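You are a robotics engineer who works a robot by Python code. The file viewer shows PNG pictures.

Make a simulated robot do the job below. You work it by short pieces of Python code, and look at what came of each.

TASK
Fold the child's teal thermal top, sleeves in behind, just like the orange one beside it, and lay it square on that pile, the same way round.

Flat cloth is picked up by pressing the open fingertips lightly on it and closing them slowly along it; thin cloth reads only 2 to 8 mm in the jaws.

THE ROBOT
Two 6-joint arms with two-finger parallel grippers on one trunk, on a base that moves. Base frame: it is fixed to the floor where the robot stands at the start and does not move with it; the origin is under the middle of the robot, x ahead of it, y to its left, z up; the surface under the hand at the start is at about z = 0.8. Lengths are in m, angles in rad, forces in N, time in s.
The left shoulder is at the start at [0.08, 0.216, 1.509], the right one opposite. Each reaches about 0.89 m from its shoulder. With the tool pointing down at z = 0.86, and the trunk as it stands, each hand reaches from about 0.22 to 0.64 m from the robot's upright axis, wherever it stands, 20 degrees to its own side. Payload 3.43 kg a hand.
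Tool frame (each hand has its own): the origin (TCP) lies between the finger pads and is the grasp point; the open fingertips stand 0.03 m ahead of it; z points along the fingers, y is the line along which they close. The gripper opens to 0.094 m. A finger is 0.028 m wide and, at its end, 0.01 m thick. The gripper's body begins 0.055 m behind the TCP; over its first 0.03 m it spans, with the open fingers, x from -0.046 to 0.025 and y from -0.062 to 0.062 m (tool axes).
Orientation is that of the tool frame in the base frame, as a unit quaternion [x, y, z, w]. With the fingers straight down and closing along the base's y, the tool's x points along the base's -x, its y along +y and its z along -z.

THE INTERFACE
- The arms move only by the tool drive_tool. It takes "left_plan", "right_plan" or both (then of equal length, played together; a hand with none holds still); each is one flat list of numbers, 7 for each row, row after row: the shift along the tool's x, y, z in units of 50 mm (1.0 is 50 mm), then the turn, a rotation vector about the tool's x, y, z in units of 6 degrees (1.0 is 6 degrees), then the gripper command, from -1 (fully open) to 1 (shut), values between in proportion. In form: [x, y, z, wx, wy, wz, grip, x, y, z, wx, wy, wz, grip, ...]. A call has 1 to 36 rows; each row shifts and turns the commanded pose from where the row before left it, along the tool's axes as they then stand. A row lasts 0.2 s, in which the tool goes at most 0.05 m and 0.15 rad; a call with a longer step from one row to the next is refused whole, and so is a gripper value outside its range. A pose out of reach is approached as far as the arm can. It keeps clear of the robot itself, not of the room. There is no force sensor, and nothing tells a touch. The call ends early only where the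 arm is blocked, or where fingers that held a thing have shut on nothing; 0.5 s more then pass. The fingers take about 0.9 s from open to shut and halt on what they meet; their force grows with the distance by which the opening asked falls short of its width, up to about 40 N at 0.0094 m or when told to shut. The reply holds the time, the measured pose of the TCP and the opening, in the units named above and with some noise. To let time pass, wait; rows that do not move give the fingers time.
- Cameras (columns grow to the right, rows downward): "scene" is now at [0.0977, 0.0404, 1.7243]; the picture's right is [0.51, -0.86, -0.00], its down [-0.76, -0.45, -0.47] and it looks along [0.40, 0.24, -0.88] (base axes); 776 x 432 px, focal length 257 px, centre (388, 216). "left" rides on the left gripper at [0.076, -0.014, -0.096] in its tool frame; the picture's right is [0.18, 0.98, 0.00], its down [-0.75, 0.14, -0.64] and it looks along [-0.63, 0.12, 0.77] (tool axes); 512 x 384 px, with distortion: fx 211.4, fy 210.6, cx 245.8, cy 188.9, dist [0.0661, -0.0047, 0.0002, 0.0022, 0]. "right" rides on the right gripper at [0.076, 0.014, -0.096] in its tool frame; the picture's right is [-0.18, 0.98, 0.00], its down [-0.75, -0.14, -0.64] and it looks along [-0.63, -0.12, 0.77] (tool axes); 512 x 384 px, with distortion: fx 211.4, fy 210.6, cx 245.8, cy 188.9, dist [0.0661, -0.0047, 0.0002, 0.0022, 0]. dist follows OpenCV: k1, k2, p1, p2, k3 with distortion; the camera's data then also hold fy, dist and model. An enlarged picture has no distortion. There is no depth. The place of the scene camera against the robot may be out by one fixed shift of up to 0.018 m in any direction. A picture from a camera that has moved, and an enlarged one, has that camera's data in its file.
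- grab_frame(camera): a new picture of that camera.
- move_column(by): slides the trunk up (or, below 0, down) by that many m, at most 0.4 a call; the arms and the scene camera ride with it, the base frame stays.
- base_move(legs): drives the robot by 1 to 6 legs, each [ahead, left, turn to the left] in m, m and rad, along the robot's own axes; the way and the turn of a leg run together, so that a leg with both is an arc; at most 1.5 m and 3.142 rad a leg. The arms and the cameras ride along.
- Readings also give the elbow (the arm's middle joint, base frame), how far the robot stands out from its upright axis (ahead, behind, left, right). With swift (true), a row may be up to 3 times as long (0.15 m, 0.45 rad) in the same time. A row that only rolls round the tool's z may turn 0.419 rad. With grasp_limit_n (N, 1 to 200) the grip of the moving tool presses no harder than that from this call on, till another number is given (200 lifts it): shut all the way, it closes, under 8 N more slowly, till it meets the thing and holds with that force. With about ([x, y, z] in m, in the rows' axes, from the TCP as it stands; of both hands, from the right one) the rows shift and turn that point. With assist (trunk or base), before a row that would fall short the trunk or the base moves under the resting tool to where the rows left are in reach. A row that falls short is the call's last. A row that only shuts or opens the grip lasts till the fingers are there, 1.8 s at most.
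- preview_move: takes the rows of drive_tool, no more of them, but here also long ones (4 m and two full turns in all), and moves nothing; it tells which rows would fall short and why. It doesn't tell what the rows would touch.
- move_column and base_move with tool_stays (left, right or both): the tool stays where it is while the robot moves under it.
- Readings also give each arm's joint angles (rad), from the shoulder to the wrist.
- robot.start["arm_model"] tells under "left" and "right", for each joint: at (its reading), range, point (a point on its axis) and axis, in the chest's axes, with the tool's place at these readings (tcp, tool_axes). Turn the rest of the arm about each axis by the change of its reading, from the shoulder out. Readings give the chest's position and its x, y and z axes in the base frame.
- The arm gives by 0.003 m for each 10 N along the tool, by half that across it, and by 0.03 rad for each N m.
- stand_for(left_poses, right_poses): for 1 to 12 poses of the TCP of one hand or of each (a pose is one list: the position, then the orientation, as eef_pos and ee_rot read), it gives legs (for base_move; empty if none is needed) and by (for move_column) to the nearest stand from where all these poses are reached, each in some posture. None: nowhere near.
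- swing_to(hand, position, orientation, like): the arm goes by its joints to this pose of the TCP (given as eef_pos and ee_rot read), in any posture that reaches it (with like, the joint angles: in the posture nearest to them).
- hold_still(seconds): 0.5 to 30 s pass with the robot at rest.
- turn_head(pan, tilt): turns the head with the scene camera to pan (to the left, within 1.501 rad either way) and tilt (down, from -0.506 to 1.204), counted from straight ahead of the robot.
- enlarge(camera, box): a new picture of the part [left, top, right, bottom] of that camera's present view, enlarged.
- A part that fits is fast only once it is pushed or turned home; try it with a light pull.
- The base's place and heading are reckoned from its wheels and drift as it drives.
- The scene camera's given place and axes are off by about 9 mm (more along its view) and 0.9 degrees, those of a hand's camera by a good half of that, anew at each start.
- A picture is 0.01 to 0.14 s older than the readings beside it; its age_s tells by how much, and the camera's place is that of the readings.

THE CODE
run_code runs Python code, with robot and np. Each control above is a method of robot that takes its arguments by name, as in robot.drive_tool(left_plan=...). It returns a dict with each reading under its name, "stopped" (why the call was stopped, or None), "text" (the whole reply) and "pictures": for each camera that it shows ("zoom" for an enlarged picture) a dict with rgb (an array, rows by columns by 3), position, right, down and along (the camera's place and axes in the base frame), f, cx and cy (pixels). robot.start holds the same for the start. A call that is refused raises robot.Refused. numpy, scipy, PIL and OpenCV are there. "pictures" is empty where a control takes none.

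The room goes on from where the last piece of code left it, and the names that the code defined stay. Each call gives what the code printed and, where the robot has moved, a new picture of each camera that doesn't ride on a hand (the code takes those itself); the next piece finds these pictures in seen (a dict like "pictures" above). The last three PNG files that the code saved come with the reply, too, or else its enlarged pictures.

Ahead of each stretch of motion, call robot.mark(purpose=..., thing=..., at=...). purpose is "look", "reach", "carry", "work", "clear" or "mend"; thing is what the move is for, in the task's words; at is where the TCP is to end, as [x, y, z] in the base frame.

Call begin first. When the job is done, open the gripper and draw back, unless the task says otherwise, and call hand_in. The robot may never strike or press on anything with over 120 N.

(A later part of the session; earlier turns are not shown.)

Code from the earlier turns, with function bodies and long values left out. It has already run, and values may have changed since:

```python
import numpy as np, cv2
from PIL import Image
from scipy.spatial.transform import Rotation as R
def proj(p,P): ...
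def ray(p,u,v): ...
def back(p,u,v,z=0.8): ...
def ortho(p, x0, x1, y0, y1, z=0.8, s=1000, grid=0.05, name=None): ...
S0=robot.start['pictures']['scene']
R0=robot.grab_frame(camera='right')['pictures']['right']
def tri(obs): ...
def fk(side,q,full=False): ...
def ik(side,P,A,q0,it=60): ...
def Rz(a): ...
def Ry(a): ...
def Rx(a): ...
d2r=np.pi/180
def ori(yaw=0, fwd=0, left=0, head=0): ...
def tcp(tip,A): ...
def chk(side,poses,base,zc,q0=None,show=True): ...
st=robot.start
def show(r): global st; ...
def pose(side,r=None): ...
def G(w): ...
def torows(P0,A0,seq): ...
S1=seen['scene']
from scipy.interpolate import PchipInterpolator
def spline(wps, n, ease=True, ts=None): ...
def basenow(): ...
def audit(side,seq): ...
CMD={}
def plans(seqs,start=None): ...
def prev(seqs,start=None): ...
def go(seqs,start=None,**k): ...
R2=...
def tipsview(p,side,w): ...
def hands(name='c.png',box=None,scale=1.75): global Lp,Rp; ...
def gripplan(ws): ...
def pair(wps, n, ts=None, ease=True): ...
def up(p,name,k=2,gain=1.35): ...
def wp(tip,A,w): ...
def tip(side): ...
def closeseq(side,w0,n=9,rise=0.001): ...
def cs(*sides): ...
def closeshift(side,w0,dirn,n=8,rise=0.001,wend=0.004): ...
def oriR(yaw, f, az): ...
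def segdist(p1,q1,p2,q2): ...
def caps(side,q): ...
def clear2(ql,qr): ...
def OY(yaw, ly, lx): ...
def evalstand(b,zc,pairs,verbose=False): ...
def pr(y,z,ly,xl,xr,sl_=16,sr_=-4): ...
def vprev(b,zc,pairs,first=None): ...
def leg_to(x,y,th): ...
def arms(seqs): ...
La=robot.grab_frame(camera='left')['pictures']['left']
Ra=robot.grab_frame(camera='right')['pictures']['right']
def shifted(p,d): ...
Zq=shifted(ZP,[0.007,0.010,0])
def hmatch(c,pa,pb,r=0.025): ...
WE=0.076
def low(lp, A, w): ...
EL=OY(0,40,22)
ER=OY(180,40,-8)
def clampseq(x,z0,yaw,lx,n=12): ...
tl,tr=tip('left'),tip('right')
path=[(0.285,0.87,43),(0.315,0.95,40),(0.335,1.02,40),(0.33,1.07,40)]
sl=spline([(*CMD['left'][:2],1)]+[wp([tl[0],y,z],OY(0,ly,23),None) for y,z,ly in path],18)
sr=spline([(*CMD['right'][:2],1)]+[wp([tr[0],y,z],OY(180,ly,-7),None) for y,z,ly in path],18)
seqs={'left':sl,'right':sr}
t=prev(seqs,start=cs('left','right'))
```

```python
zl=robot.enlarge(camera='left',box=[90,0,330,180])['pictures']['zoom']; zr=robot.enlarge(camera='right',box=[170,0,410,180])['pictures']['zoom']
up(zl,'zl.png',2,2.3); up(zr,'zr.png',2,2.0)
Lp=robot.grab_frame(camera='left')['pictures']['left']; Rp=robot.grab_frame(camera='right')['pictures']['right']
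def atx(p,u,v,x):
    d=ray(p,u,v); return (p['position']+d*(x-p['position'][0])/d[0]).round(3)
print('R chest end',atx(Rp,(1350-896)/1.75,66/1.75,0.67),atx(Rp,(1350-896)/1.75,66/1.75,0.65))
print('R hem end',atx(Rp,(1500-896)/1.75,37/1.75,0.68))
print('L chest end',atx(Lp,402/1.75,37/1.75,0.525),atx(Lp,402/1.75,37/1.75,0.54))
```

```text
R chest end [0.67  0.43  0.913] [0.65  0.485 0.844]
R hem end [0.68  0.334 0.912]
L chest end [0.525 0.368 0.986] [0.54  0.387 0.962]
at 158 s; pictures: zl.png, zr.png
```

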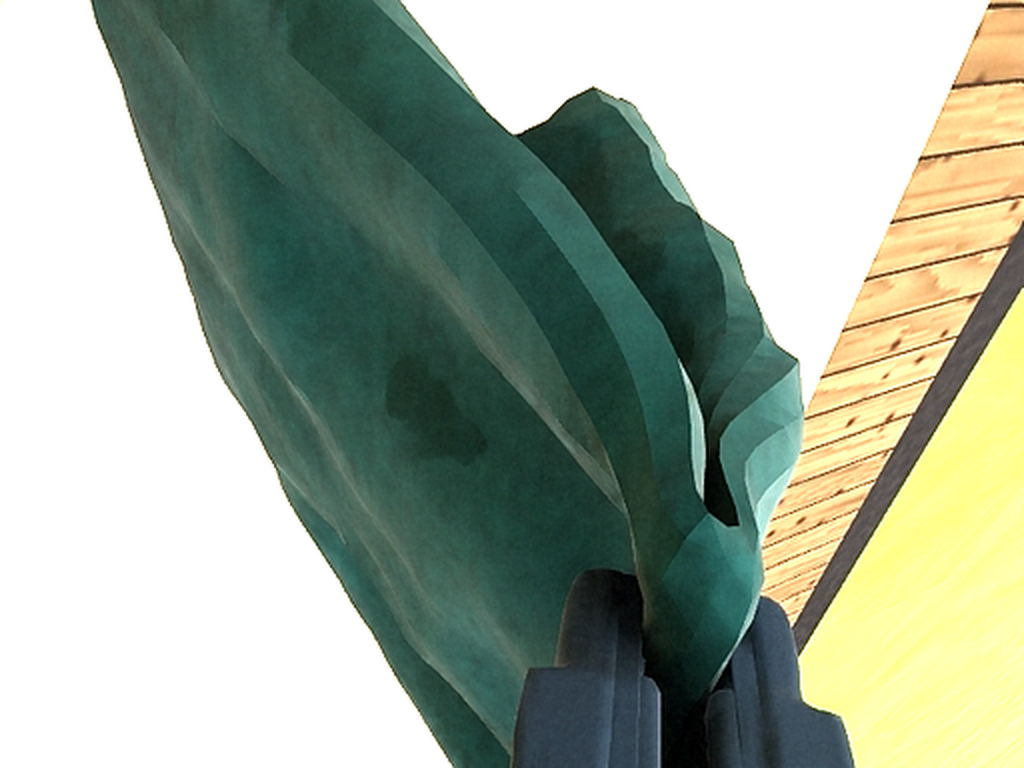

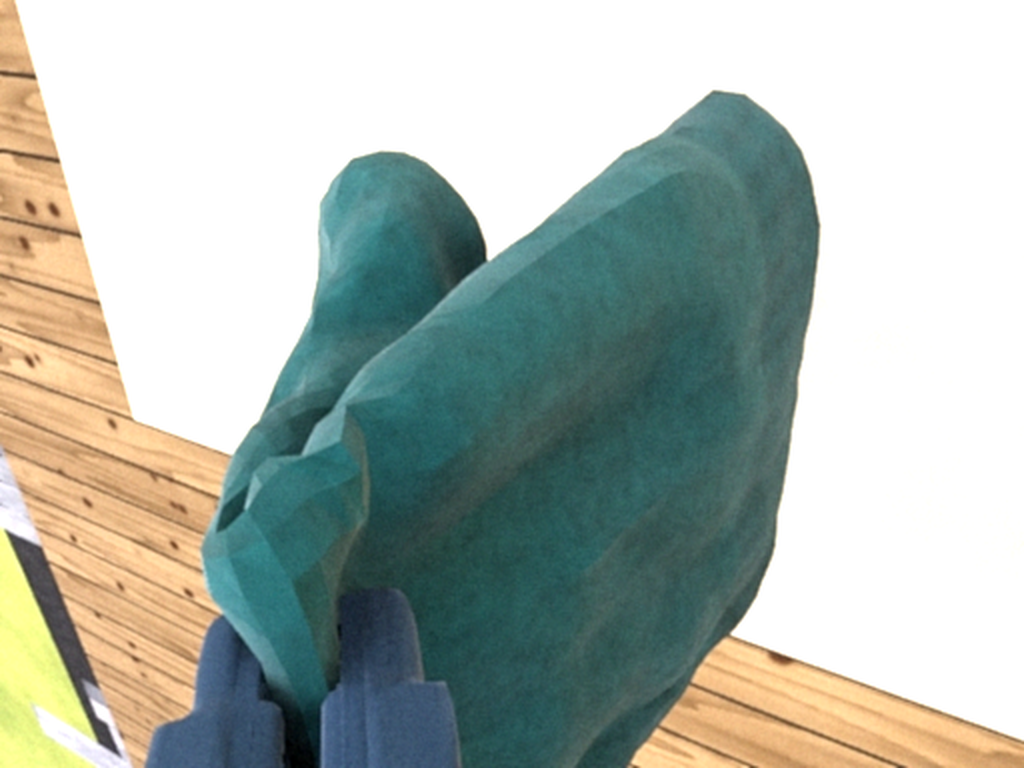

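```python
def lay(c,ang,dy,z,ly,sep=0.0877,sl_=23,sr_=-7):
    # tips either side of the point c + dy along the pile's long axis (angle ang in deg)
    M=Rz(ang*d2r); out=[]
    for sx,yaw,lx in ((-1,0,sl_),(1,180,sr_)):
        A=M@OY(yaw,ly,lx); T=np.array([c[0],c[1],0])+M@np.array([sx*sep/2,dy,0]); T[2]=z
        out.append((tcp(T,A),A))
    return tuple(out)
C=(0.728,-0.403)
Lp_=[lay(C,-3.5,dy,z,ly,sl_=20,sr_=-10) for dy,z,ly in [(0.11,1.10,38),(0.10,1.02,38),(0.0,0.93,48),(-0.075,0.868,58),(-0.11,0.89,58)]]
res=[]
for th in (45,55,65,75,85):
  for bx in (0.30,0.38,0.46,0.54,0.62,0.7):
    for by in (-0.97,-1.02,-1.07):
        w=evalstand((bx,by,th*d2r),1.458,Lp_)
        if w: res.append((round(min(w[1],w[2]+0.01,w[3]/10),3),th,bx,by,np.round(w,3)))
res.sort(key=lambda r:(r[2],r[1]))
for r in res: print(r)
```

```text
(np.float64(0.01), 65, 0.3, -0.97, array([0.   , 0.014, 0.012, 0.105, 0.692]))
(np.float64(0.014), 55, 0.38, -0.97, array([0.   , 0.014, 0.028, 0.24 , 0.658]))
(np.float64(0.014), 65, 0.38, -0.97, array([0.   , 0.014, 0.017, 0.28 , 0.7  ]))
(np.float64(0.014), 65, 0.38, -1.02, array([0.   , 0.014, 0.026, 0.141, 0.593]))
(np.float64(0.014), 75, 0.38, -0.97, array([0.   , 0.014, 0.005, 0.247, 0.639]))
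(np.float64(0.014), 75, 0.38, -1.02, array([0.   , 0.014, 0.016, 0.213, 0.532]))
(np.float64(0.001), 85, 0.38, -0.97, array([ 0.   ,  0.014, -0.009,  0.181,  0.564]))
(np.float64(-0.005), 45, 0.46, -0.97, array([ 0.   ,  0.014,  0.032, -0.055,  0.504]))
(np.float64(0.014), 55, 0.46, -0.97, array([0.   , 0.014, 0.036, 0.451, 0.525]))
(np.float64(0.014), 65, 0.46, -0.97, array([0.   , 0.014, 0.031, 0.512, 0.55 ]))
(np.float64(0.014), 65, 0.46, -1.02, array([0.   , 0.014, 0.033, 0.375, 0.503]))
(np.float64(0.014), 75, 0.46, -0.97, array([0.   , 0.014, 0.015, 0.461, 0.585]))
(np.float64(0.014), 75, 0.46, -1.02, array([0.   , 0.014, 0.024, 0.52 , 0.5  ]))
(np.float64(0.014), 75, 0.46, -1.07, array([0.   , 0.014, 0.03 , 0.28 , 0.402]))
(np.float64(-0.003), 85, 0.46, -0.97, array([ 0.   ,  0.014, -0.013,  0.364,  0.545]))
(np.float64(0.014), 85, 0.46, -1.02, array([0.   , 0.014, 0.013, 0.325, 0.443]))
(np.float64(0.014), 45, 0.54, -0.97, array([0.   , 0.014, 0.011, 0.184, 0.383]))
(np.float64(0.014), 55, 0.54, -0.97, array([0.   , 0.014, 0.029, 0.541, 0.393]))
(np.float64(-0.0), 55, 0.54, -1.02, array([ 0.   ,  0.014,  0.032, -0.003,  0.353]))
(np.float64(0.014), 65, 0.54, -0.97, array([0.   , 0.014, 0.036, 0.592, 0.397]))
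(np.float64(0.014), 65, 0.54, -1.02, array([0.   , 0.014, 0.037, 0.467, 0.377]))
(np.float64(0.014), 75, 0.54, -0.97, array([0.   , 0.014, 0.031, 0.595, 0.401]))
(np.float64(0.014), 75, 0.54, -1.02, array([0.   , 0.014, 0.033, 0.701, 0.395]))
(np.float64(0.014), 75, 0.54, -1.07, array([0.   , 0.014, 0.035, 0.384, 0.344]))
(np.float64(0.014), 85, 0.54, -0.97, array([0.   , 0.014, 0.014, 0.526, 0.413]))
(np.float64(0.014), 85, 0.54, -1.02, array([0.   , 0.014, 0.019, 0.614, 0.385]))
(np.float64(0.014), 85, 0.54, -1.07, array([0.   , 0.014, 0.03 , 0.309, 0.304]))
(np.float64(-0.014), 45, 0.62, -0.97, array([ 0.   ,  0.014, -0.024,  0.218,  0.177]))
(np.float64(0.014), 55, 0.62, -0.97, array([0.   , 0.014, 0.008, 0.492, 0.279]))
(np.float64(0.002), 55, 0.62, -1.02, array([0.   , 0.014, 0.012, 0.018, 0.251]))
(np.float64(0.014), 65, 0.62, -0.97, array([0.   , 0.014, 0.028, 0.535, 0.334]))
(np.float64(0.014), 65, 0.62, -1.02, array([0.   , 0.014, 0.03 , 0.468, 0.291]))
(np.float64(0.014), 75, 0.62, -0.97, array([0.   , 0.014, 0.035, 0.586, 0.336]))
(np.float64(0.014), 75, 0.62, -1.02, array([0.   , 0.014, 0.036, 0.653, 0.311]))
(np.float64(0.014), 75, 0.62, -1.07, array([0.   , 0.014, 0.036, 0.385, 0.29 ]))
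(np.float64(0.014), 85, 0.62, -0.97, array([0.   , 0.014, 0.035, 0.545, 0.32 ]))
(np.float64(0.014), 85, 0.62, -1.02, array([0.   , 0.014, 0.035, 0.632, 0.309]))
(np.float64(0.014), 85, 0.62, -1.07, array([0.   , 0.014, 0.035, 0.564, 0.275]))
(np.float64(-0.132), 45, 0.7, -0.97, array([ 0.   ,  0.014, -0.142,  0.108,  0.31 ]))
(np.float64(-0.025), 55, 0.7, -0.97, array([ 0.   ,  0.014, -0.035,  0.436,  0.306]))
(np.float64(0.014), 65, 0.7, -0.97, array([0.   , 0.014, 0.007, 0.479, 0.234]))
(np.float64(0.013), 65, 0.7, -1.02, array([0.   , 0.014, 0.003, 0.379, 0.324]))
(np.float64(0.014), 75, 0.7, -0.97, array([0.   , 0.014, 0.028, 0.527, 0.251]))
(np.float64(0.014), 75, 0.7, -1.02, array([0.   , 0.014, 0.025, 0.588, 0.307]))
(np.float64(0.014), 75, 0.7, -1.07, array([0.   , 0.014, 0.024, 0.284, 0.345]))
(np.float64(0.014), 85, 0.7, -0.97, array([0.   , 0.014, 0.035, 0.57 , 0.274]))
(np.float64(0.014), 85, 0.7, -1.02, array([0.   , 0.014, 0.035, 0.658, 0.308]))
(np.float64(0.014), 85, 0.7, -1.07, array([0.   , 0.014, 0.035, 0.609, 0.327]))
at 158 s; pictures: none, as the robot has not moved
```

```python
S=robot.grab_frame(camera='scene')['pictures']['scene']
ims=[ortho(p,-0.7,1.0,-1.6,0.2,z=0.0,s=300,grid=0.2) for p in (S0,R0,S1,R2,Lp,Rp)]
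Image.fromarray(np.vstack([np.hstack(ims[:3]),np.hstack(ims[3:])])).save('floor.png')
```

```text
at 160 s; pictures: floor.png
```

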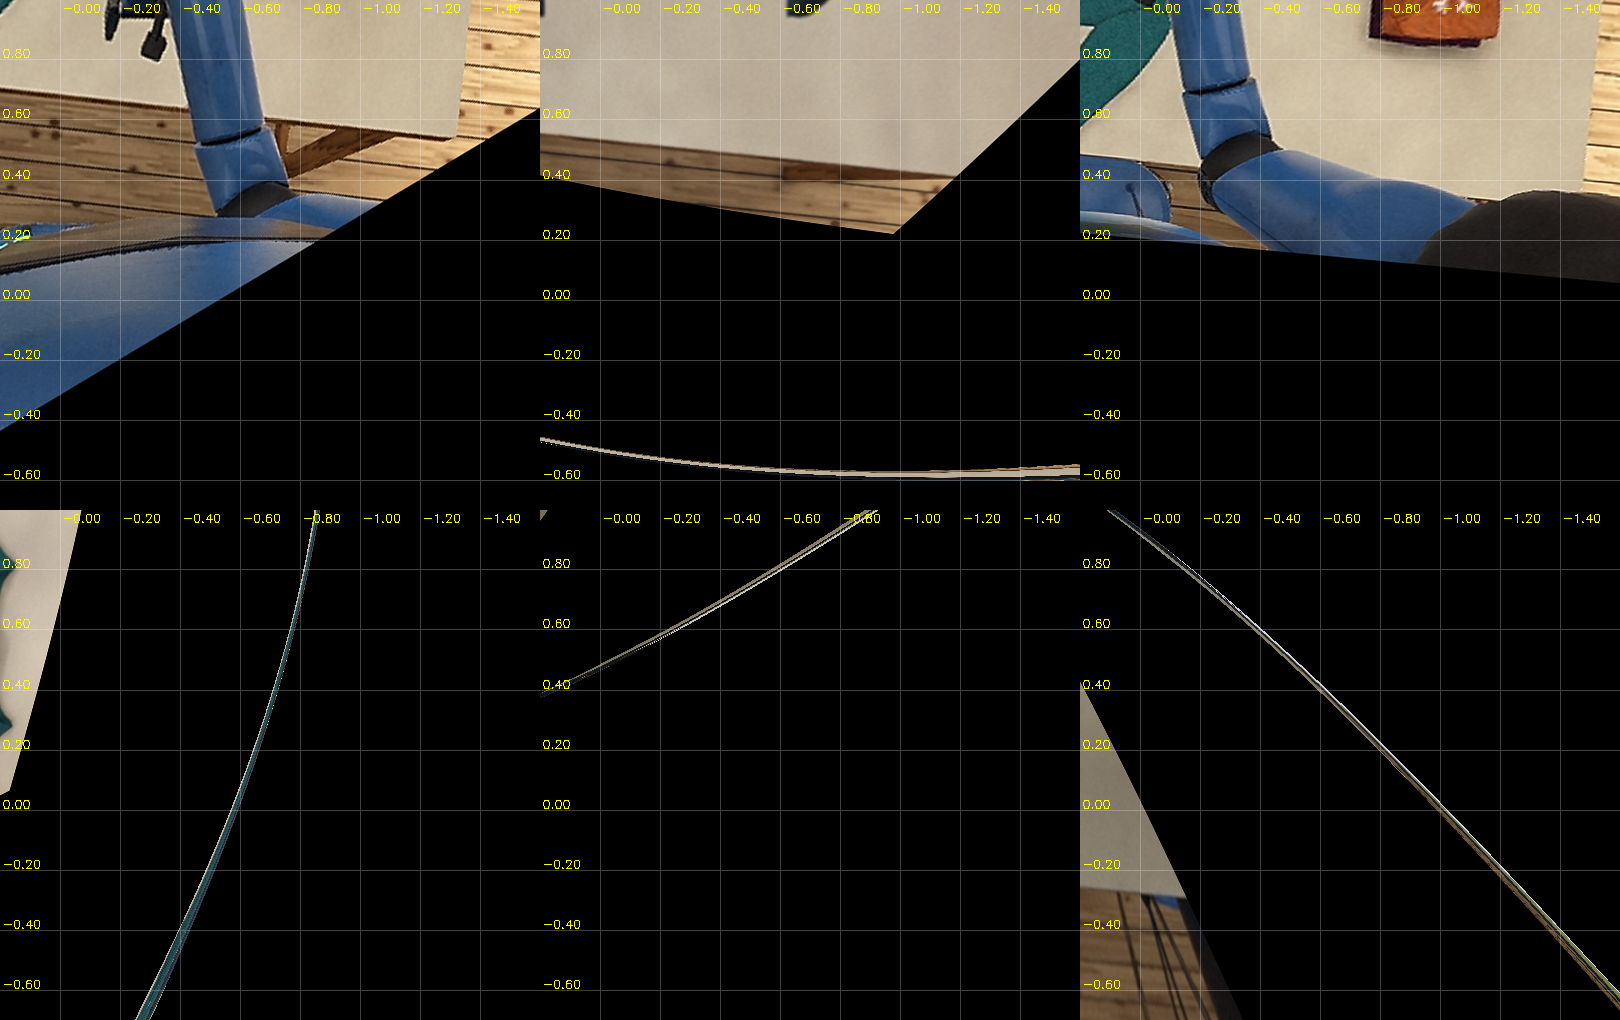

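```python
robot.mark(purpose='look',thing='floor on the way to the pile',at=st['left_eef_pos'])
r=show(robot.turn_head(pan=-1.5,tilt=0.85))
S=robot.grab_frame(camera='scene')['pictures']['scene']
ortho(S,-1.2,1.2,-2.2,0.2,z=0.0,s=330,grid=0.2,name='floor.png');
```

```text
stopped None; clock 162.1; left_eef_pos [0.5481, 0.3115, 1.0905]; left_width 0.0104; right_eef_pos [0.6503, 0.3093, 1.0928]; right_width 0.0099; robot x, y, heading [0.1956, -0.0139, 0.534]; chest position [0.1972, -0.012, 1.4584]; left_elbow [0.18, 0.212, 1.095]; right_elbow [0.477, -0.044, 1.128];
at 162 s; pictures: scene, floor.png
```

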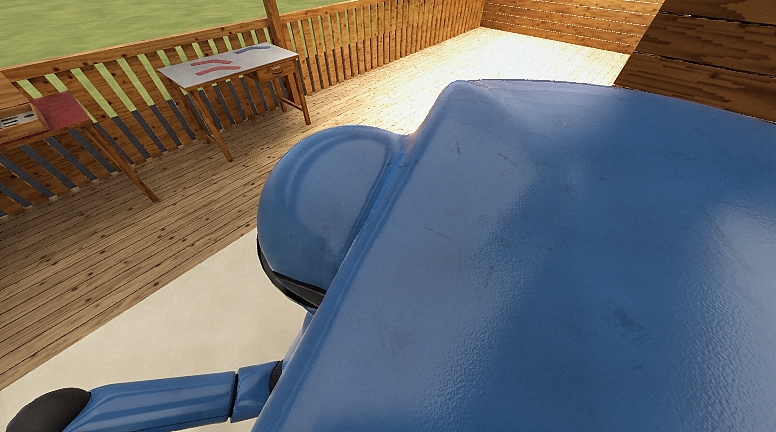

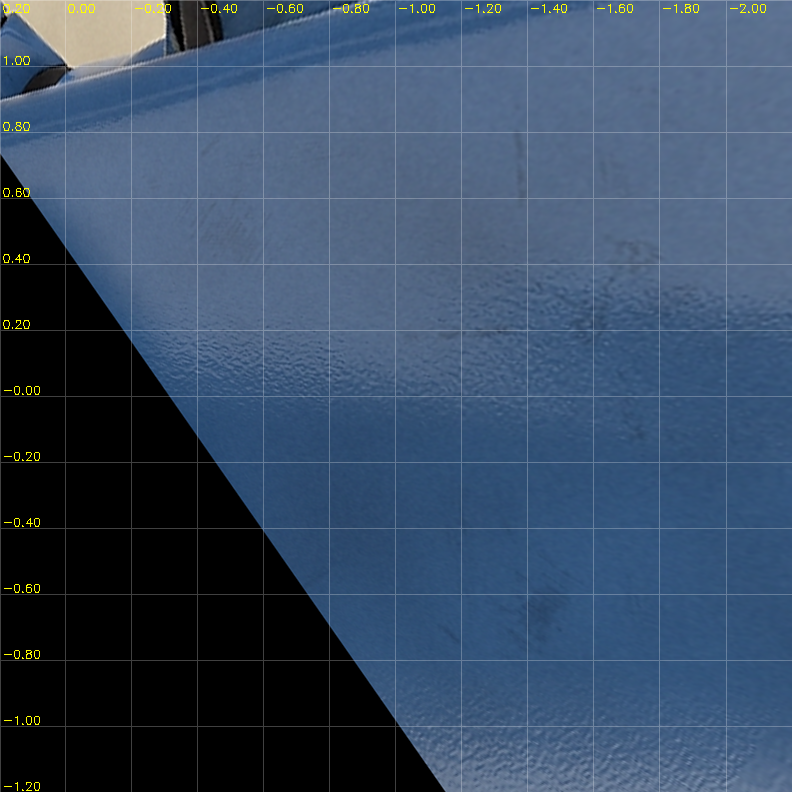

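```python
import os,glob
print(os.getcwd(),sorted(os.listdir('.')))
for uv in [(480,28),(630,55),(310,124),(232,161)]: print('floor',uv,back(S,*uv,0.0).round(2))
for uv in [(614,85),(662,0),(776,120),(776,0)]:
    d=ray(S,*uv); print(uv,'az %.1f el %.1f'%(np.arctan2(d[1],d[0])/d2r,np.arcsin(d[2])/d2r))
Zw=robot.enlarge(camera='scene',box=[470,0,776,150])['pictures']['zoom']; up(Zw,'z.png',2,1.3)
ims=[ortho(p,-1.6,1.0,-2.2,0.4,z=0.0,s=250,grid=0.2) for p in (Ra,La)]
Image.fromarray(np.hstack(ims)).save('floor.png')
```

```text
/workdir/runs/start0 ['.link', '.mark', '.new', '.shown', 'a.png', 'b.png', 'c.png', 'c0.png', 'floor.png', 'l.png', 'legs.png', 'now.json', 'o.png', 'o0.png', 'o1.png', 'o2.png', 'pics', 'printed.txt', 'r.png', 'z.png', 'z2.png', 'za.png', 'zb.png', 'zc.png', 'zl.png', 'zr.png']
floor (480, 28) [ 2.78 -7.61  0.  ]
floor (630, 55) [-0.35 -7.42  0.  ]
floor (310, 124) [ 2.84 -2.01  0.  ]
floor (232, 161) [ 2.96 -0.98  0.  ]
(614, 85) az -95.3 el -16.9
(662, 0) az -94.7 el -6.7
(776, 120) az -113.2 el -15.8
(776, 0) az -104.6 el -5.7
at 162 s; pictures: z.png, floor.png
```

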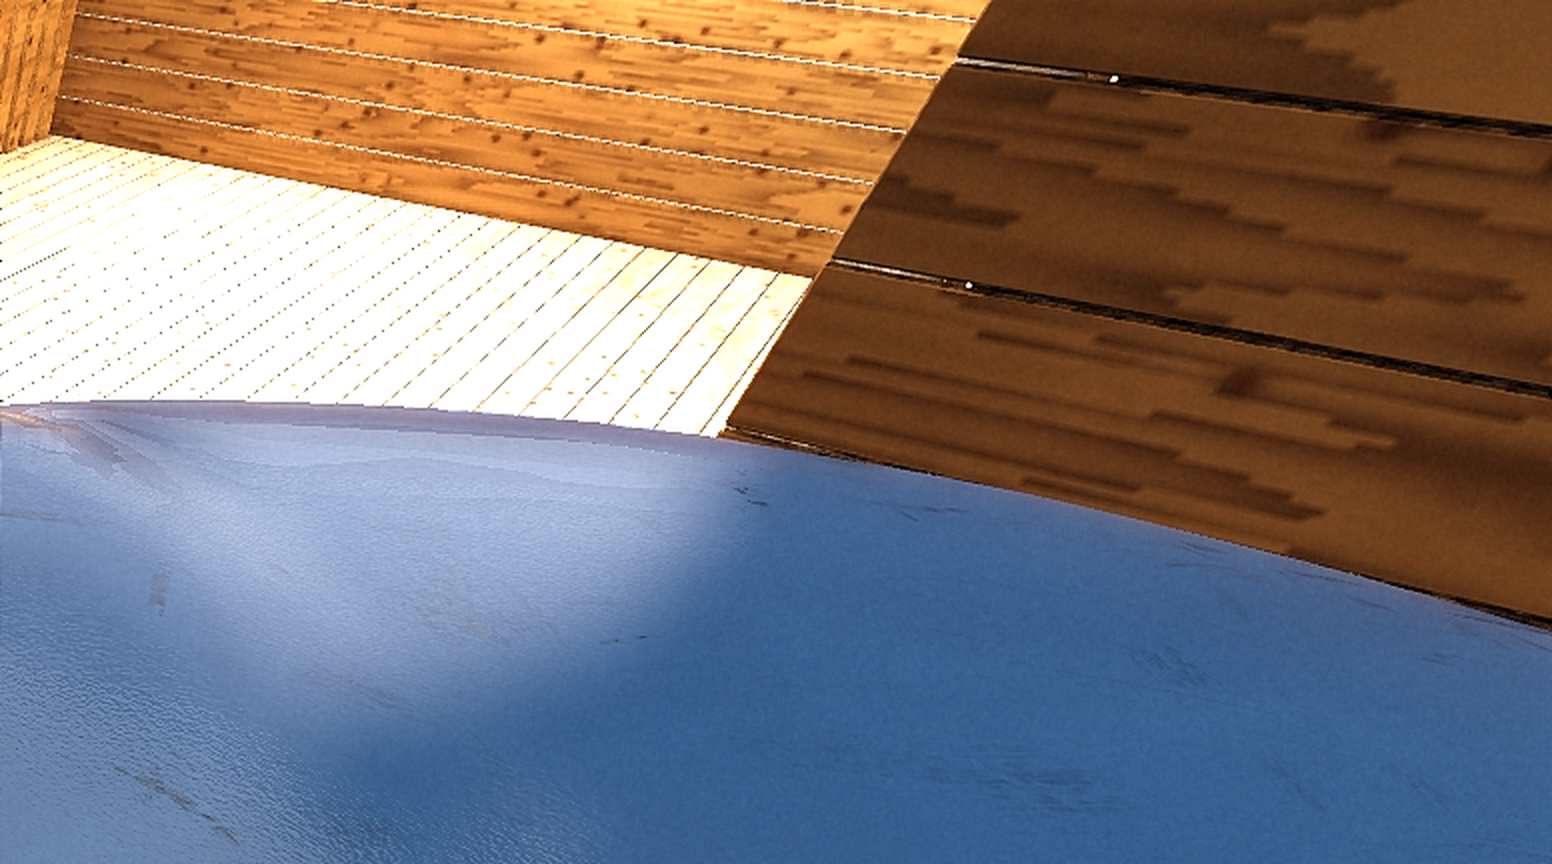

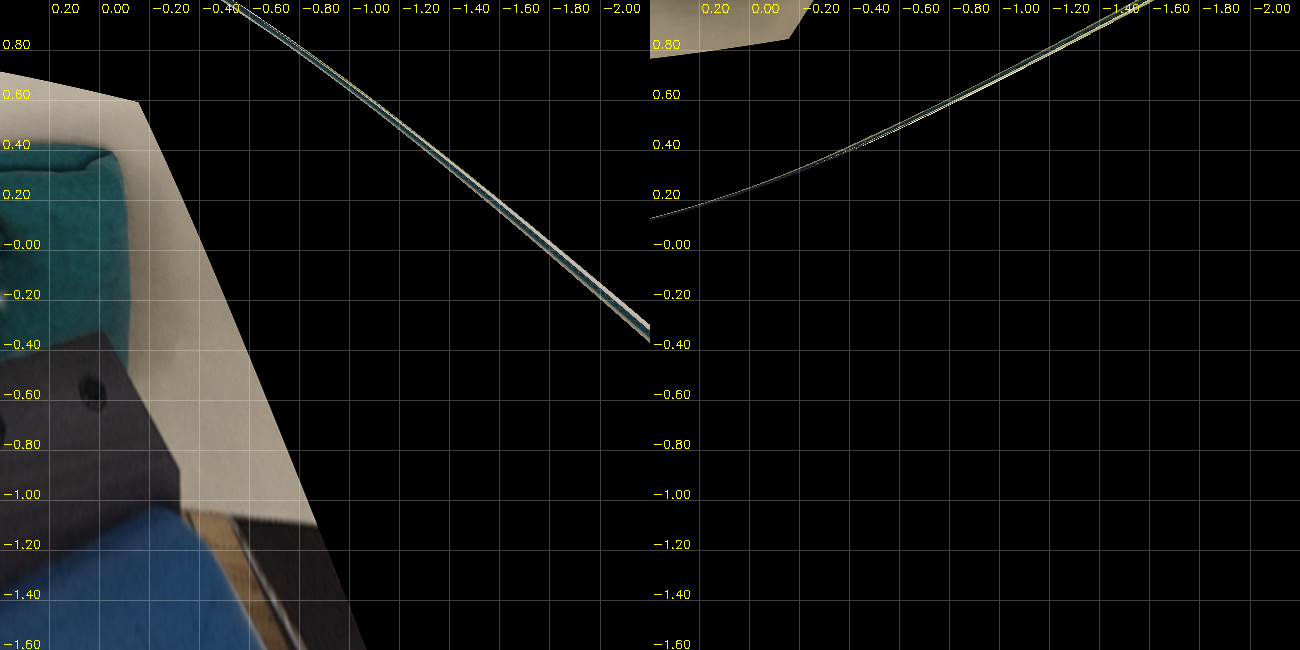

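```python
robot.mark(purpose='carry',thing='folded teal thermal top',at=[0.68,-0.32,1.13])
show(robot.turn_head(pan=-0.05,tilt=1.0))
tl,tr=tip('left'),tip('right')
sl=spline([(*CMD['left'][:2],1),wp([0.559,0.325,1.11],OY(0,34,23),None)],5); sr=spline([(*CMD['right'][:2],1),wp([0.647,0.325,1.11],OY(180,34,-7),None)],5)
seqs={'left':sl,'right':sr}
t=prev(seqs,start=cs('left','right'))
if 'every row is in reach' in t: go(seqs,start=cs('left','right'))
def leg(a,b):
    dth=b[2]-a[2]; d=Rz(-a[2]-dth/2)@np.array([b[0]-a[0],b[1]-a[1],0]); k=1 if abs(dth)<1e-6 else (dth/2)/np.sin(dth/2)
    return [float(d[0]*k),float(d[1]*k),float(dth)]
p0=st['robot x, y, heading']; p1=(-0.07,-0.78,32*d2r); p2=(0.46,-1.0,65*d2r)
legs=[leg(p0,p1),leg(p1,p2)]; print(legs)
r=show(robot.base_move(legs=legs))
hands('c.png')
```

```text
stopped None; clock 164.0; left_eef_pos [0.5481, 0.3115, 1.0905]; left_width 0.0104; right_eef_pos [0.6504, 0.3093, 1.0927]; right_width 0.0099; robot x, y, heading [0.1956, -0.0139, 0.534]; chest position [0.1973, -0.012, 1.4584]; left_elbow [0.18, 0.212, 1.095]; right_elbow [0.477, -0.044, 1.128]; 
left max ik err 0.0001 min elbow z 1.095 max dq 0.05 q end [-0.57  0.05  2.28 -0.58 -1.82 -0.39] min tip z 1.075
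right max ik err 0.0001 min elbow z 1.130 max dq 0.06 q end [-0.33  0.43  1.78  0.48 -1.79 -2.11] min tip z 1.075
left rows 5 max step 0.26 max turn 0.033
right rows 5 max step 0.26 max turn 0.033
every row is in reach
left rows 5 max step 0.26 max turn 0.033
right rows 5 max step 0.26 max turn 0.033
stopped None; clock 165.5; left_eef_pos [0.5473, 0.3081, 1.1323]; left_width 0.0104; right_eef_pos [0.6504, 0.3065, 1.1345]; right_width 0.0099; robot x, y, heading [0.1956, -0.0139, 0.534]; chest position [0.1972, -0.012, 1.4584]; left_elbow [0.21, 0.212, 1.098]; right_elbow [0.494, -0.019, 1.143]; 
left off mm [ 0.  -1.5 -0.6] deg [ 0.4  0.  -0.3]
right off mm [-0.3 -1.8 -0.2] deg [ 0.3 -0.2  0.2]
[[-0.6249452177663839, -0.516651668435298, 0.024505360638185425], [0.18902019481043486, -0.5502976879621373, 0.5759586531581288]]
stopped stopped in leg 2: the robot was blocked (the scanner: something stands in the base's way); the commanded pose is now the measured one; clock 177.1; left_eef_pos [0.4607, -0.5022, 1.1322]; left_width 0.0102; right_eef_pos [0.5568, -0.4662, 1.1347]; right_width 0.0098; robot x, y, heading [0.2524, -0.9308, 0.91]; chest position [0.2523, -0.9284, 1.4584]; left_elbow [0.182, -0.716, 1.098]; right_elbow [0.531, -0.826, 1.143];
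at 178 s; pictures: scene, c.png
```

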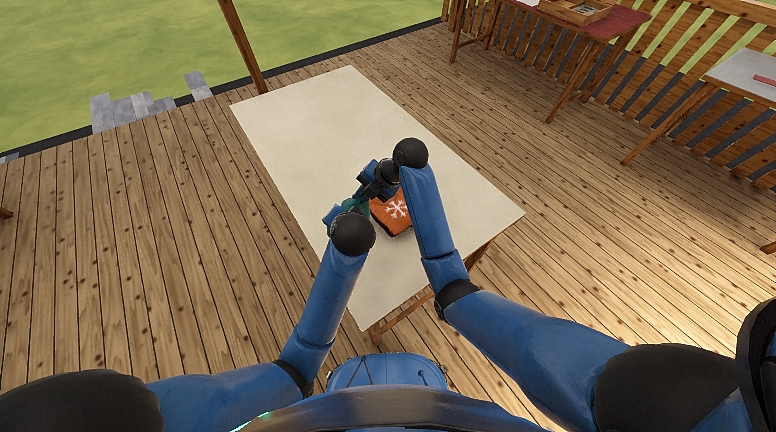

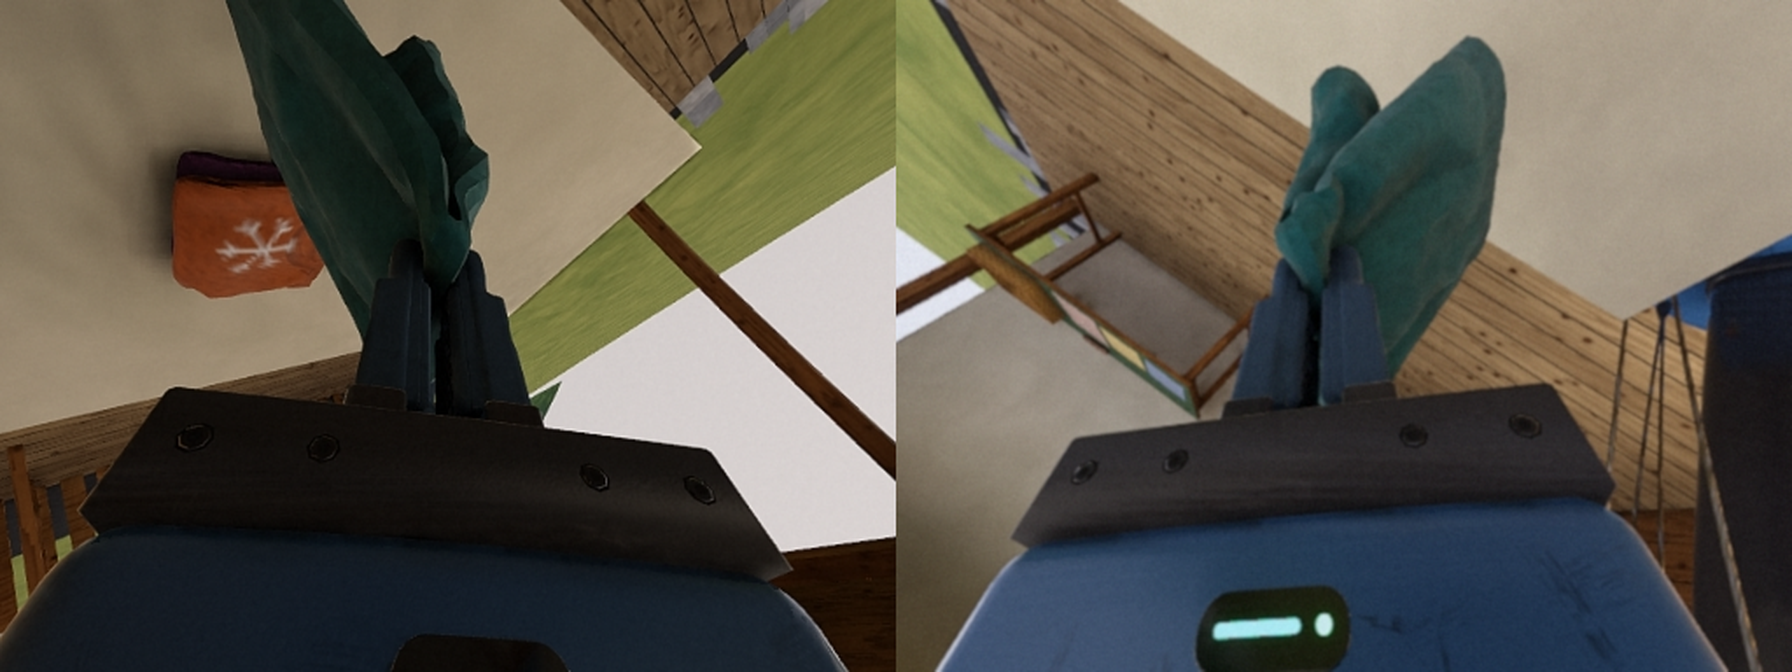

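```python
print(st['text'])
S=robot.grab_frame(camera='scene')['pictures']['scene']
Zb=robot.enlarge(camera='scene',box=[290,230,560,420])['pictures']['zoom']; up(Zb,'z.png',2,1.2)
a=ortho(S,-0.5,1.6,-2.0,0.1,z=0.0,s=380,grid=0.2)
b=ortho(S,-0.5,1.6,-2.0,0.1,z=0.8,s=380,grid=0.2)
Image.fromarray(np.hstack([a,b])).save('floor.png')
```

```text
clock: 177.1
left_eef_pos: [0.4607, -0.5022, 1.1322]
left_ee_rot: [-0.114, 0.931, 0.319, 0.133]
left_width: 0.0102
left_joint angles: [-0.574, 0.047, 0.0, 2.276, -0.583, -1.82, -0.387]
left_elbow: [0.182, -0.716, 1.098]
right_eef_pos: [0.5568, -0.4662, 1.1347]
right_ee_rot: [0.934, 0.196, -0.111, -0.279]
right_width: 0.0098
right_joint angles: [-0.326, 0.422, 0.0, 1.789, 0.483, -1.785, -2.108]
right_elbow: [0.531, -0.826, 1.143]
trunk travel left (down, up): [-0.79, 0.05]
robot x, y, heading: [0.2524, -0.9308, 0.91]
stands out: [0.62, 0.38, 0.33, 0.33]
chest position: [0.2523, -0.9284, 1.4584]
chest axes: [[0.613, 0.7901, -0.0003], [-0.7901, 0.613, 0.0], [0.0002, 0.0002, 1.0]]
head pan, tilt: [-0.051, 1.0]
stopped in leg 2: the robot was blocked (the scanner: something stands in the base's way); the commanded pose is now the measured one
at 181 s; pictures: z.png, floor.png
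```

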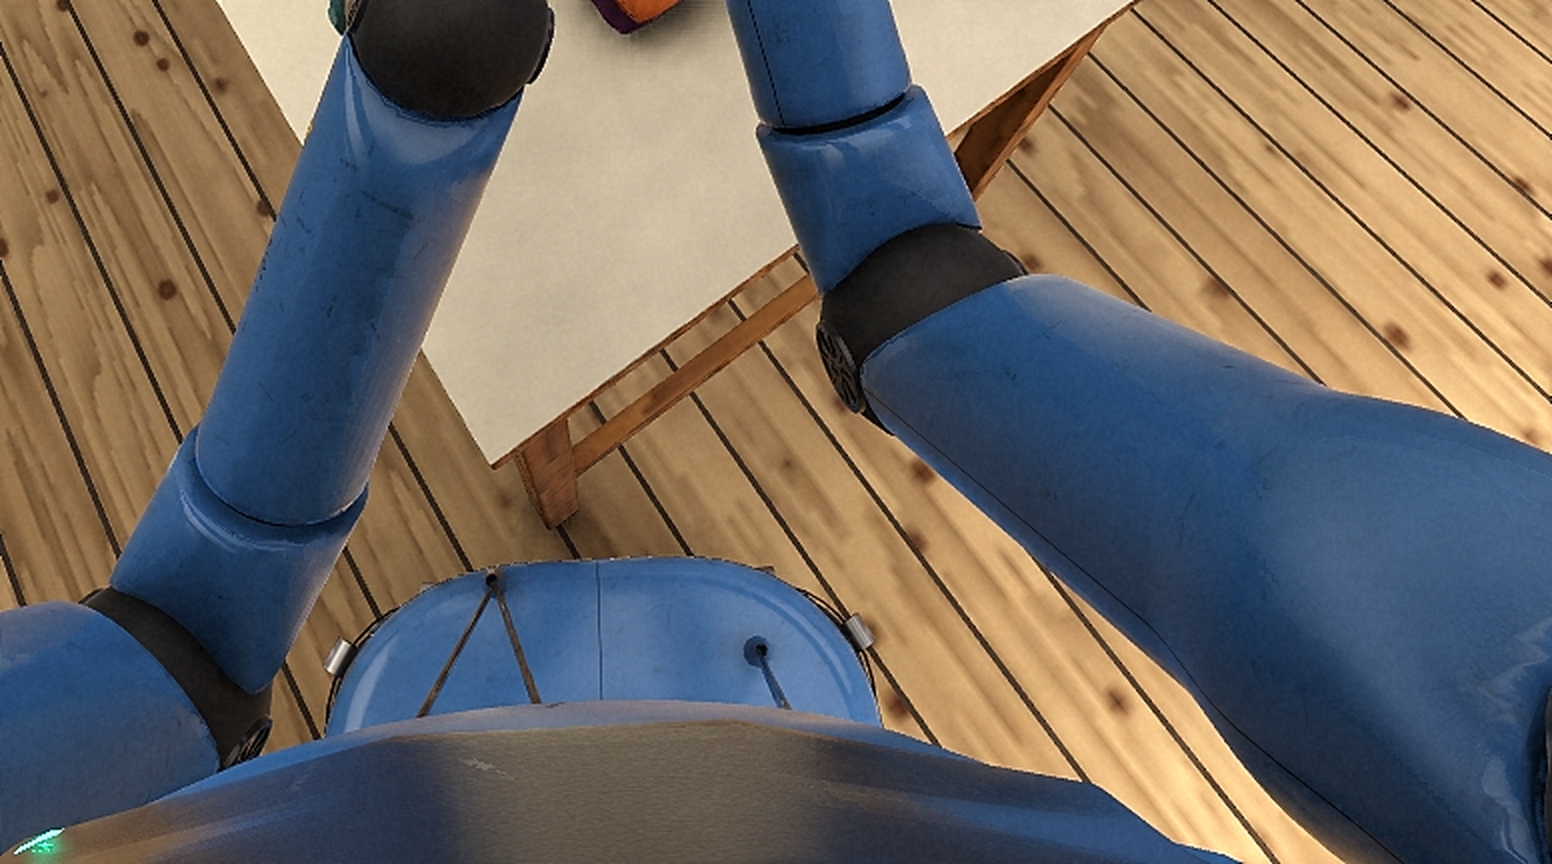

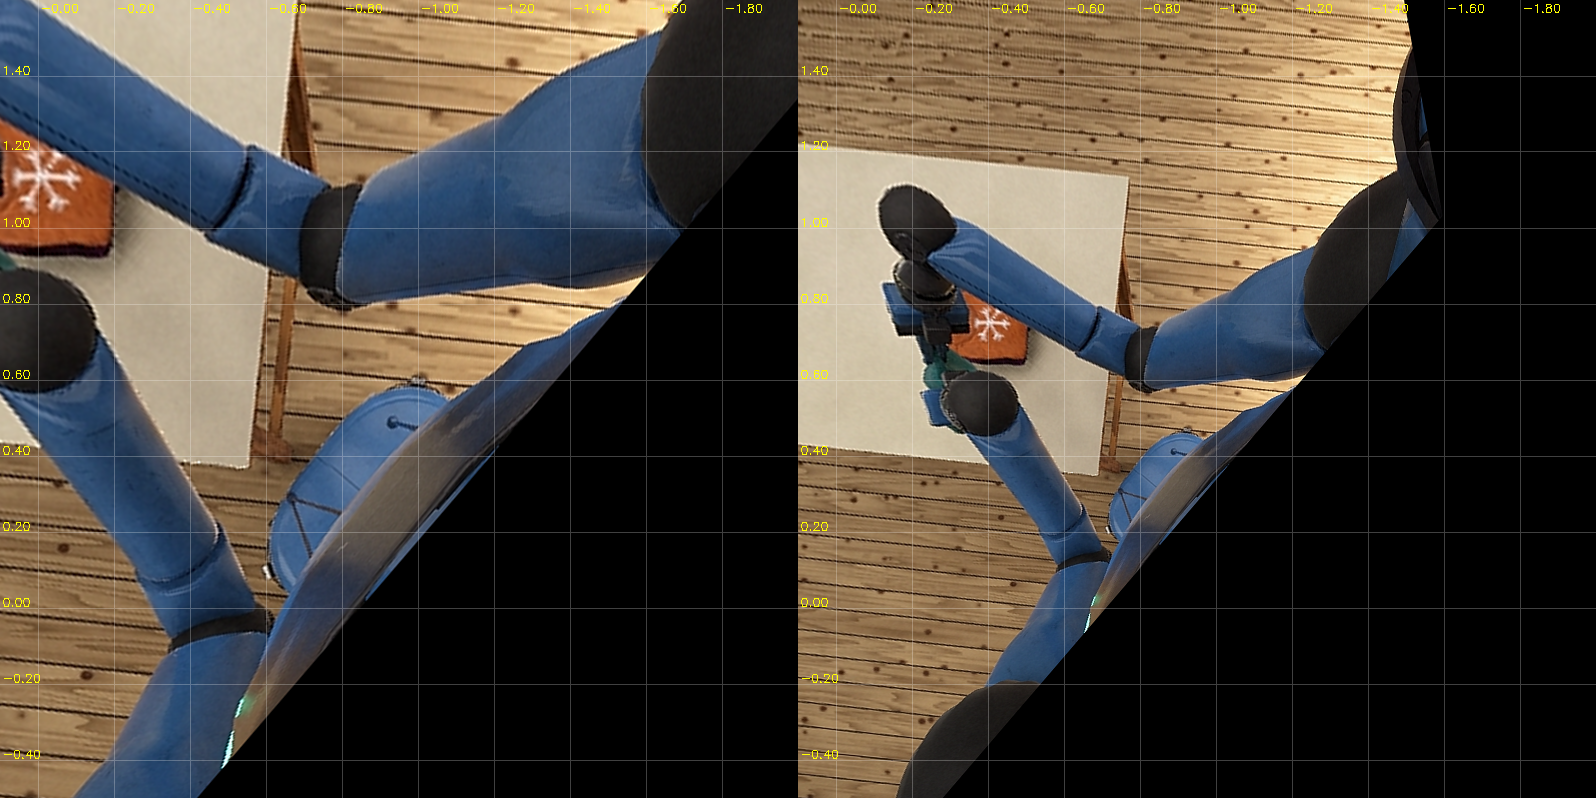

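```python
outl=np.array([(0.228,0),(0.228,0.1),(0.215,0.18),(0.185,0.235),(0.153,0.28),(0.05,0.29),(-0.2,0.29)]); outl=np.vstack([outl[::-1]*[1,-1],outl[1:]])
obs=[np.array(p) for p in [(0.385,-0.665),(0.45,-0.67),(0.385,-0.62)]]+[np.array([x,-0.665-(x-0.45)*0.1]) for x in np.arange(0.5,1.1,0.05)]
def gap(p):
    M=Rz(p[2])[:2,:2]; O=outl@M.T+p[:2]
    return min(segdist(np.r_[O[i],0],np.r_[O[i+1],0],np.r_[o,0],np.r_[o,0]) for i in range(len(O)-1) for o in obs)
def sim(p,legs):
    p=np.array(p,float); g=[gap(p)]
    for l in legs:
        for i in range(10):
            p[:2]+=(Rz(p[2]+l[2]/20)@np.array([l[0],l[1],0]))[:2]/10; p[2]+=l[2]/10; g.append(gap(p))
    return p.round(3),np.round(g,3)
p0=st['robot x, y, heading']; p1=(0.33,-1.03,57*d2r); p2=(0.54,-1.04,70*d2r)
legs=[leg(p0,p1),leg(p1,p2)]; print(legs); pe,g=sim(p0,legs); print(pe,g)
print(evalstand(p2,1.458,Lp_))
if g[1:].min()>=g[0]-0.001 and g[8:].min()>0.085:
    robot.mark(purpose='carry',thing='folded teal thermal top',at=[0.68,-0.32,1.13])
    r=show(robot.base_move(legs=legs))
    hands('c.png')
```

```text
[[-0.03585511132510022, -0.12077387325339314, 0.08483767363676786], [0.08493426515193217, -0.192811511461598, 0.2268928027592627]]
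[ 0.54  -1.04   1.222] [0.063 0.067 0.072 0.076 0.08  0.085 0.09  0.097 0.103 0.109 0.115 0.112
 0.109 0.107 0.105 0.104 0.106 0.108 0.11  0.107 0.107]
[np.float64(2.7490423049613647e-05), np.float64(0.014396697119246023), np.float64(0.0360128719715017), np.float64(0.4674893703315081), np.float64(0.37628781616959595)]
stopped None; clock 185.0; left_eef_pos [0.6088, -0.5632, 1.132]; left_width 0.0101; right_eef_pos [0.6895, -0.4997, 1.1344]; right_width 0.0097; robot x, y, heading [0.5396, -1.0305, 1.218]; chest position [0.5402, -1.0326, 1.4584]; left_elbow [0.406, -0.851, 1.098]; right_elbow [0.772, -0.85, 1.143];
at 186 s; pictures: scene, c.png
```

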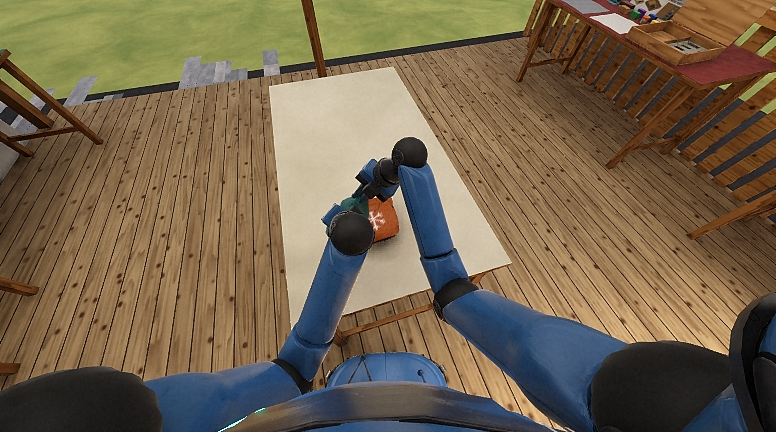

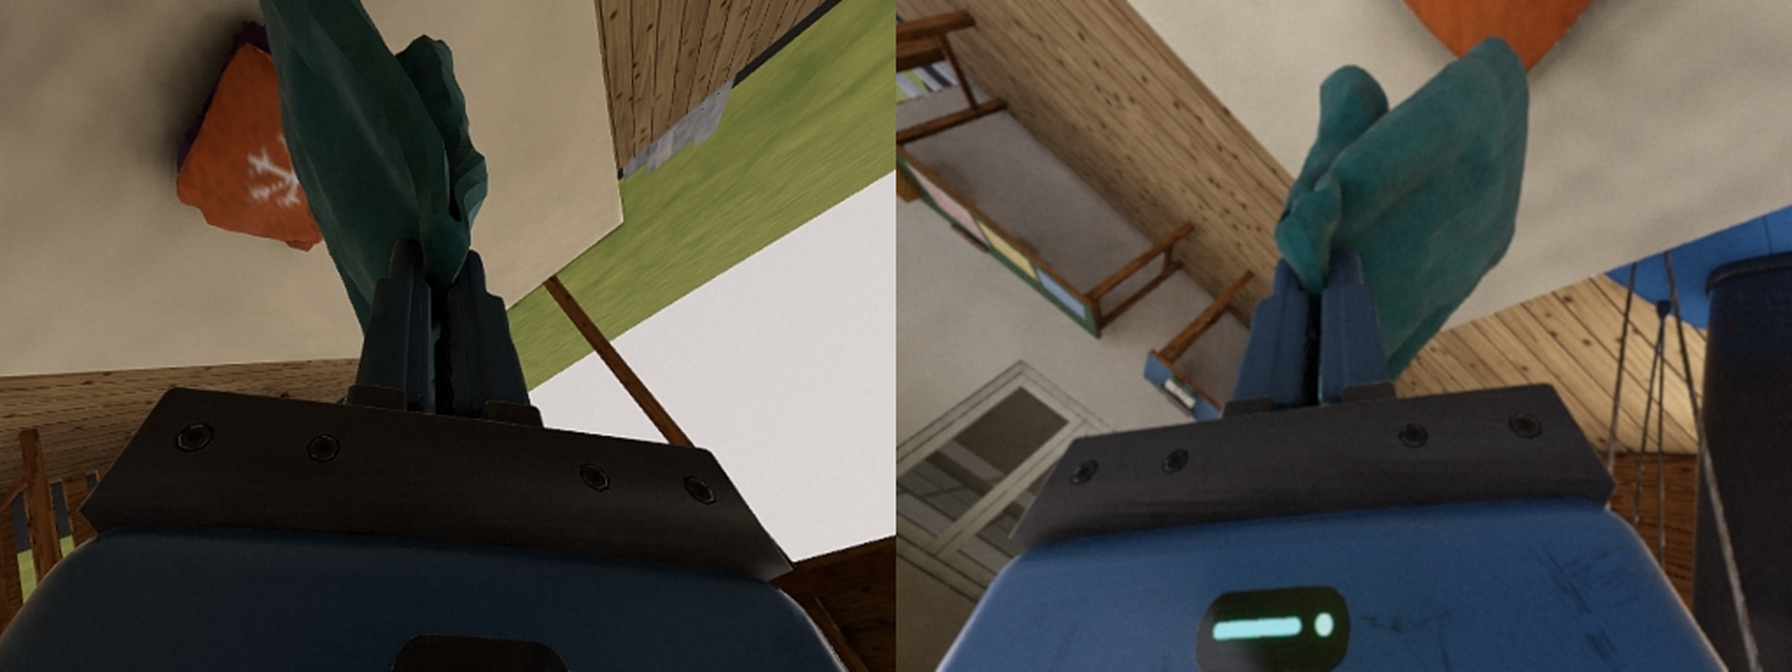

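```python
S=robot.grab_frame(camera='scene')['pictures']['scene']
off=Rz(st['robot x, y, heading'][2])@np.array([0.012,0.007,0]); print(off)
Zp=shifted(robot.enlarge(camera='scene',box=[335,175,425,255])['pictures']['zoom'],off)
Lp=robot.grab_frame(camera='left')['pictures']['left']; Rp=robot.grab_frame(camera='right')['pictures']['right']
ims=[ortho(p,0.58,0.88,-0.56,-0.26,z=0.845,s=1500) for p in (Zq,Zp,Lp,Rp)]
Image.fromarray(np.hstack(ims)).save('o.png')
Sc=shifted(S,off)
for uv in [(270,85),(394,67),(511,263),(292,330)]: print(back(Sc,*uv).round(3))
print('flake z',hmatch((0.735,-0.445),Zp,Lp,0.02))
```

```text
[-0.00242259  0.01367959  0.        ]
[0.509 0.755 0.8  ]
[1.283 0.651 0.8  ]
[ 1.133 -0.755  0.8  ]
[ 0.351 -0.669  0.8  ]
flake z [0.451 0.854]
at 190 s; pictures: o.png
```

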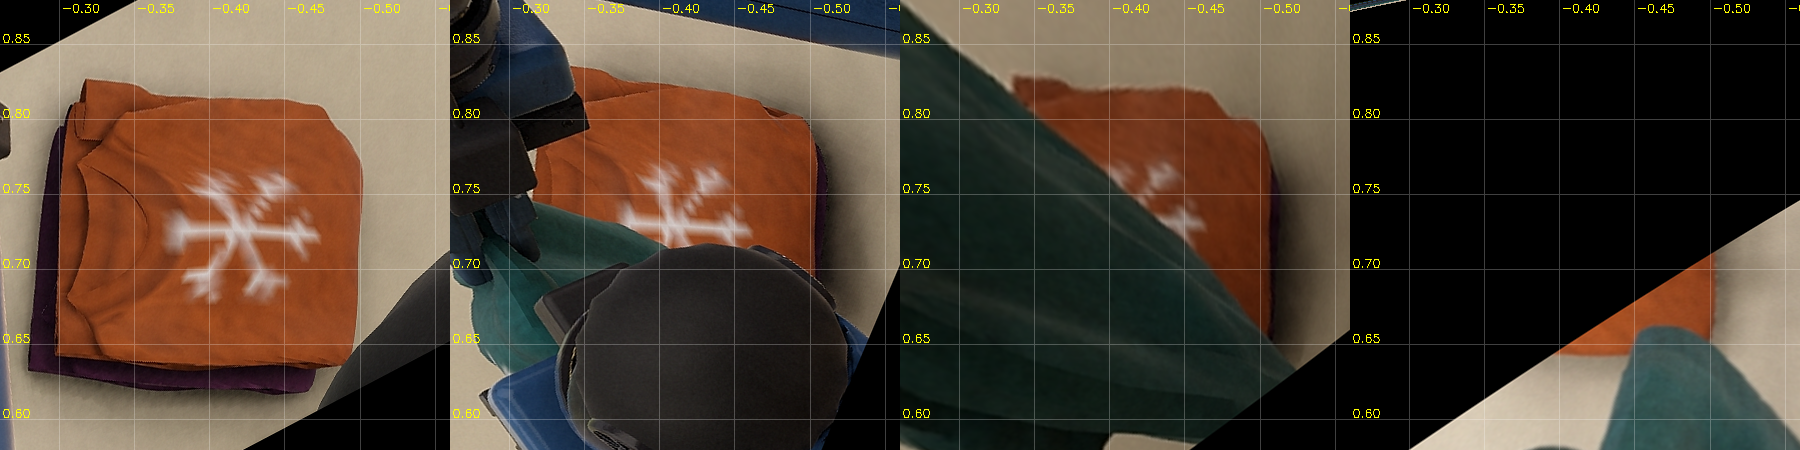

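```python
tl,tr=tip('left'),tip('right'); mid=(tl+tr)/2; dv=tr-tl; ang0=np.arctan2(dv[1],dv[0])/d2r; SEP=np.linalg.norm(dv[:2]); print(mid,ang0,SEP)
C=np.array([0.733,-0.404]); ANG=-3.5
def par(dy,z,ly,sl_=21,sr_=-9,dx=0,ang=None):
    a=ANG if ang is None else ang
    m=np.r_[C,0]+Rz(ANG*d2r)@np.array([dx,dy,0]); return [m[0],m[1],z,a,ly,sl_,sr_]
def rigid(plist,n,ts=None,g=1.0):
    Pm=np.array(plist,float)
    if ts is None: ts=np.r_[0,np.cumsum(np.linalg.norm(np.diff(Pm[:,:3],axis=0),axis=1)+1e-4)]
    ts=np.array(ts,float)/ts[-1]
    v=np.minimum(1,np.minimum((np.arange(n)+1)/3,(n-np.arange(n))/4.0)); s=np.clip(np.cumsum(v)/v.sum(),0,1)
    Q=PchipInterpolator(ts,Pm)(s); out={'left':[],'right':[]}
    for q in Q:
        l,r_=lay(q[:2],q[3],0,q[2],q[4],SEP,q[5],q[6]); out['left'].append((*l,g)); out['right'].append((*r_,g))
    return out
pa=[mid[0],mid[1],mid[2],ang0,34,23,-7]; pb=par(0.105,1.075,34)
l,r_=lay(pa[:2],pa[3],0,pa[2],pa[4],SEP,23,-7)
print((l[0]-pose('left')[0]).round(4),R.from_matrix(l[1]@pose('left')[1].T).magnitude()/d2r,R.from_matrix(r_[1]@pose('right')[1].T).magnitude()/d2r)
seqs=rigid([pa,list((np.array(pa)*0.4+np.array(pb)*0.6)+[0,0,0.015,0,0,0,0]),pb],16)
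arms(seqs); t=prev(seqs)
if 'every row is in reach' in t:
    robot.mark(purpose='carry',thing='folded teal thermal top onto the pile',at=list(seqs['left'][-1][0]))
    go(seqs)
    hands('c.png')
    Zs=robot.enlarge(camera='scene',box=[310,130,440,250])['pictures']['zoom']; up(Zs,'z.png',2,1.4)
```

```text
[ 0.64203445 -0.51635291  1.10950674] 38.81160523670853 0.08732255324957165
[-0.0002  0.0001  0.0004] 0.5711611265513965 0.43416120978932216
min arm gap 0.014 torso 0.034
left max ik err 0.0000 min elbow z 1.099 max dq 0.09 q end [-0.12  0.55  1.42  0.13 -1.29 -1.27] min tip z 1.075
right max ik err 0.0001 min elbow z 1.145 max dq 0.08 q end [-0.28  0.79  1.02  0.17 -1.22 -1.64] min tip z 1.075
left rows 16 max step 0.41 max turn 0.055
right rows 16 max step 0.32 max turn 0.055
every row is in reach
left rows 16 max step 0.41 max turn 0.055
right rows 16 max step 0.32 max turn 0.055
stopped None; clock 194.2; left_eef_pos [0.6817, -0.3115, 1.0989]; left_width 0.0099; right_eef_pos [0.7846, -0.32, 1.1004]; right_width 0.0097; robot x, y, heading [0.5392, -1.0306, 1.218]; chest position [0.5373, -1.0326, 1.4584]; left_elbow [0.462, -0.688, 1.168]; right_elbow [0.787, -0.752, 1.227]; 
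left off mm [-2.4  0.   0.7] deg [-0.1 -0.1 -0.2]
right off mm [-2.1 -1.3  0.8] deg [ 0.2 -0.4  0.2]
at 196 s; pictures: scene, c.png, z.png
```

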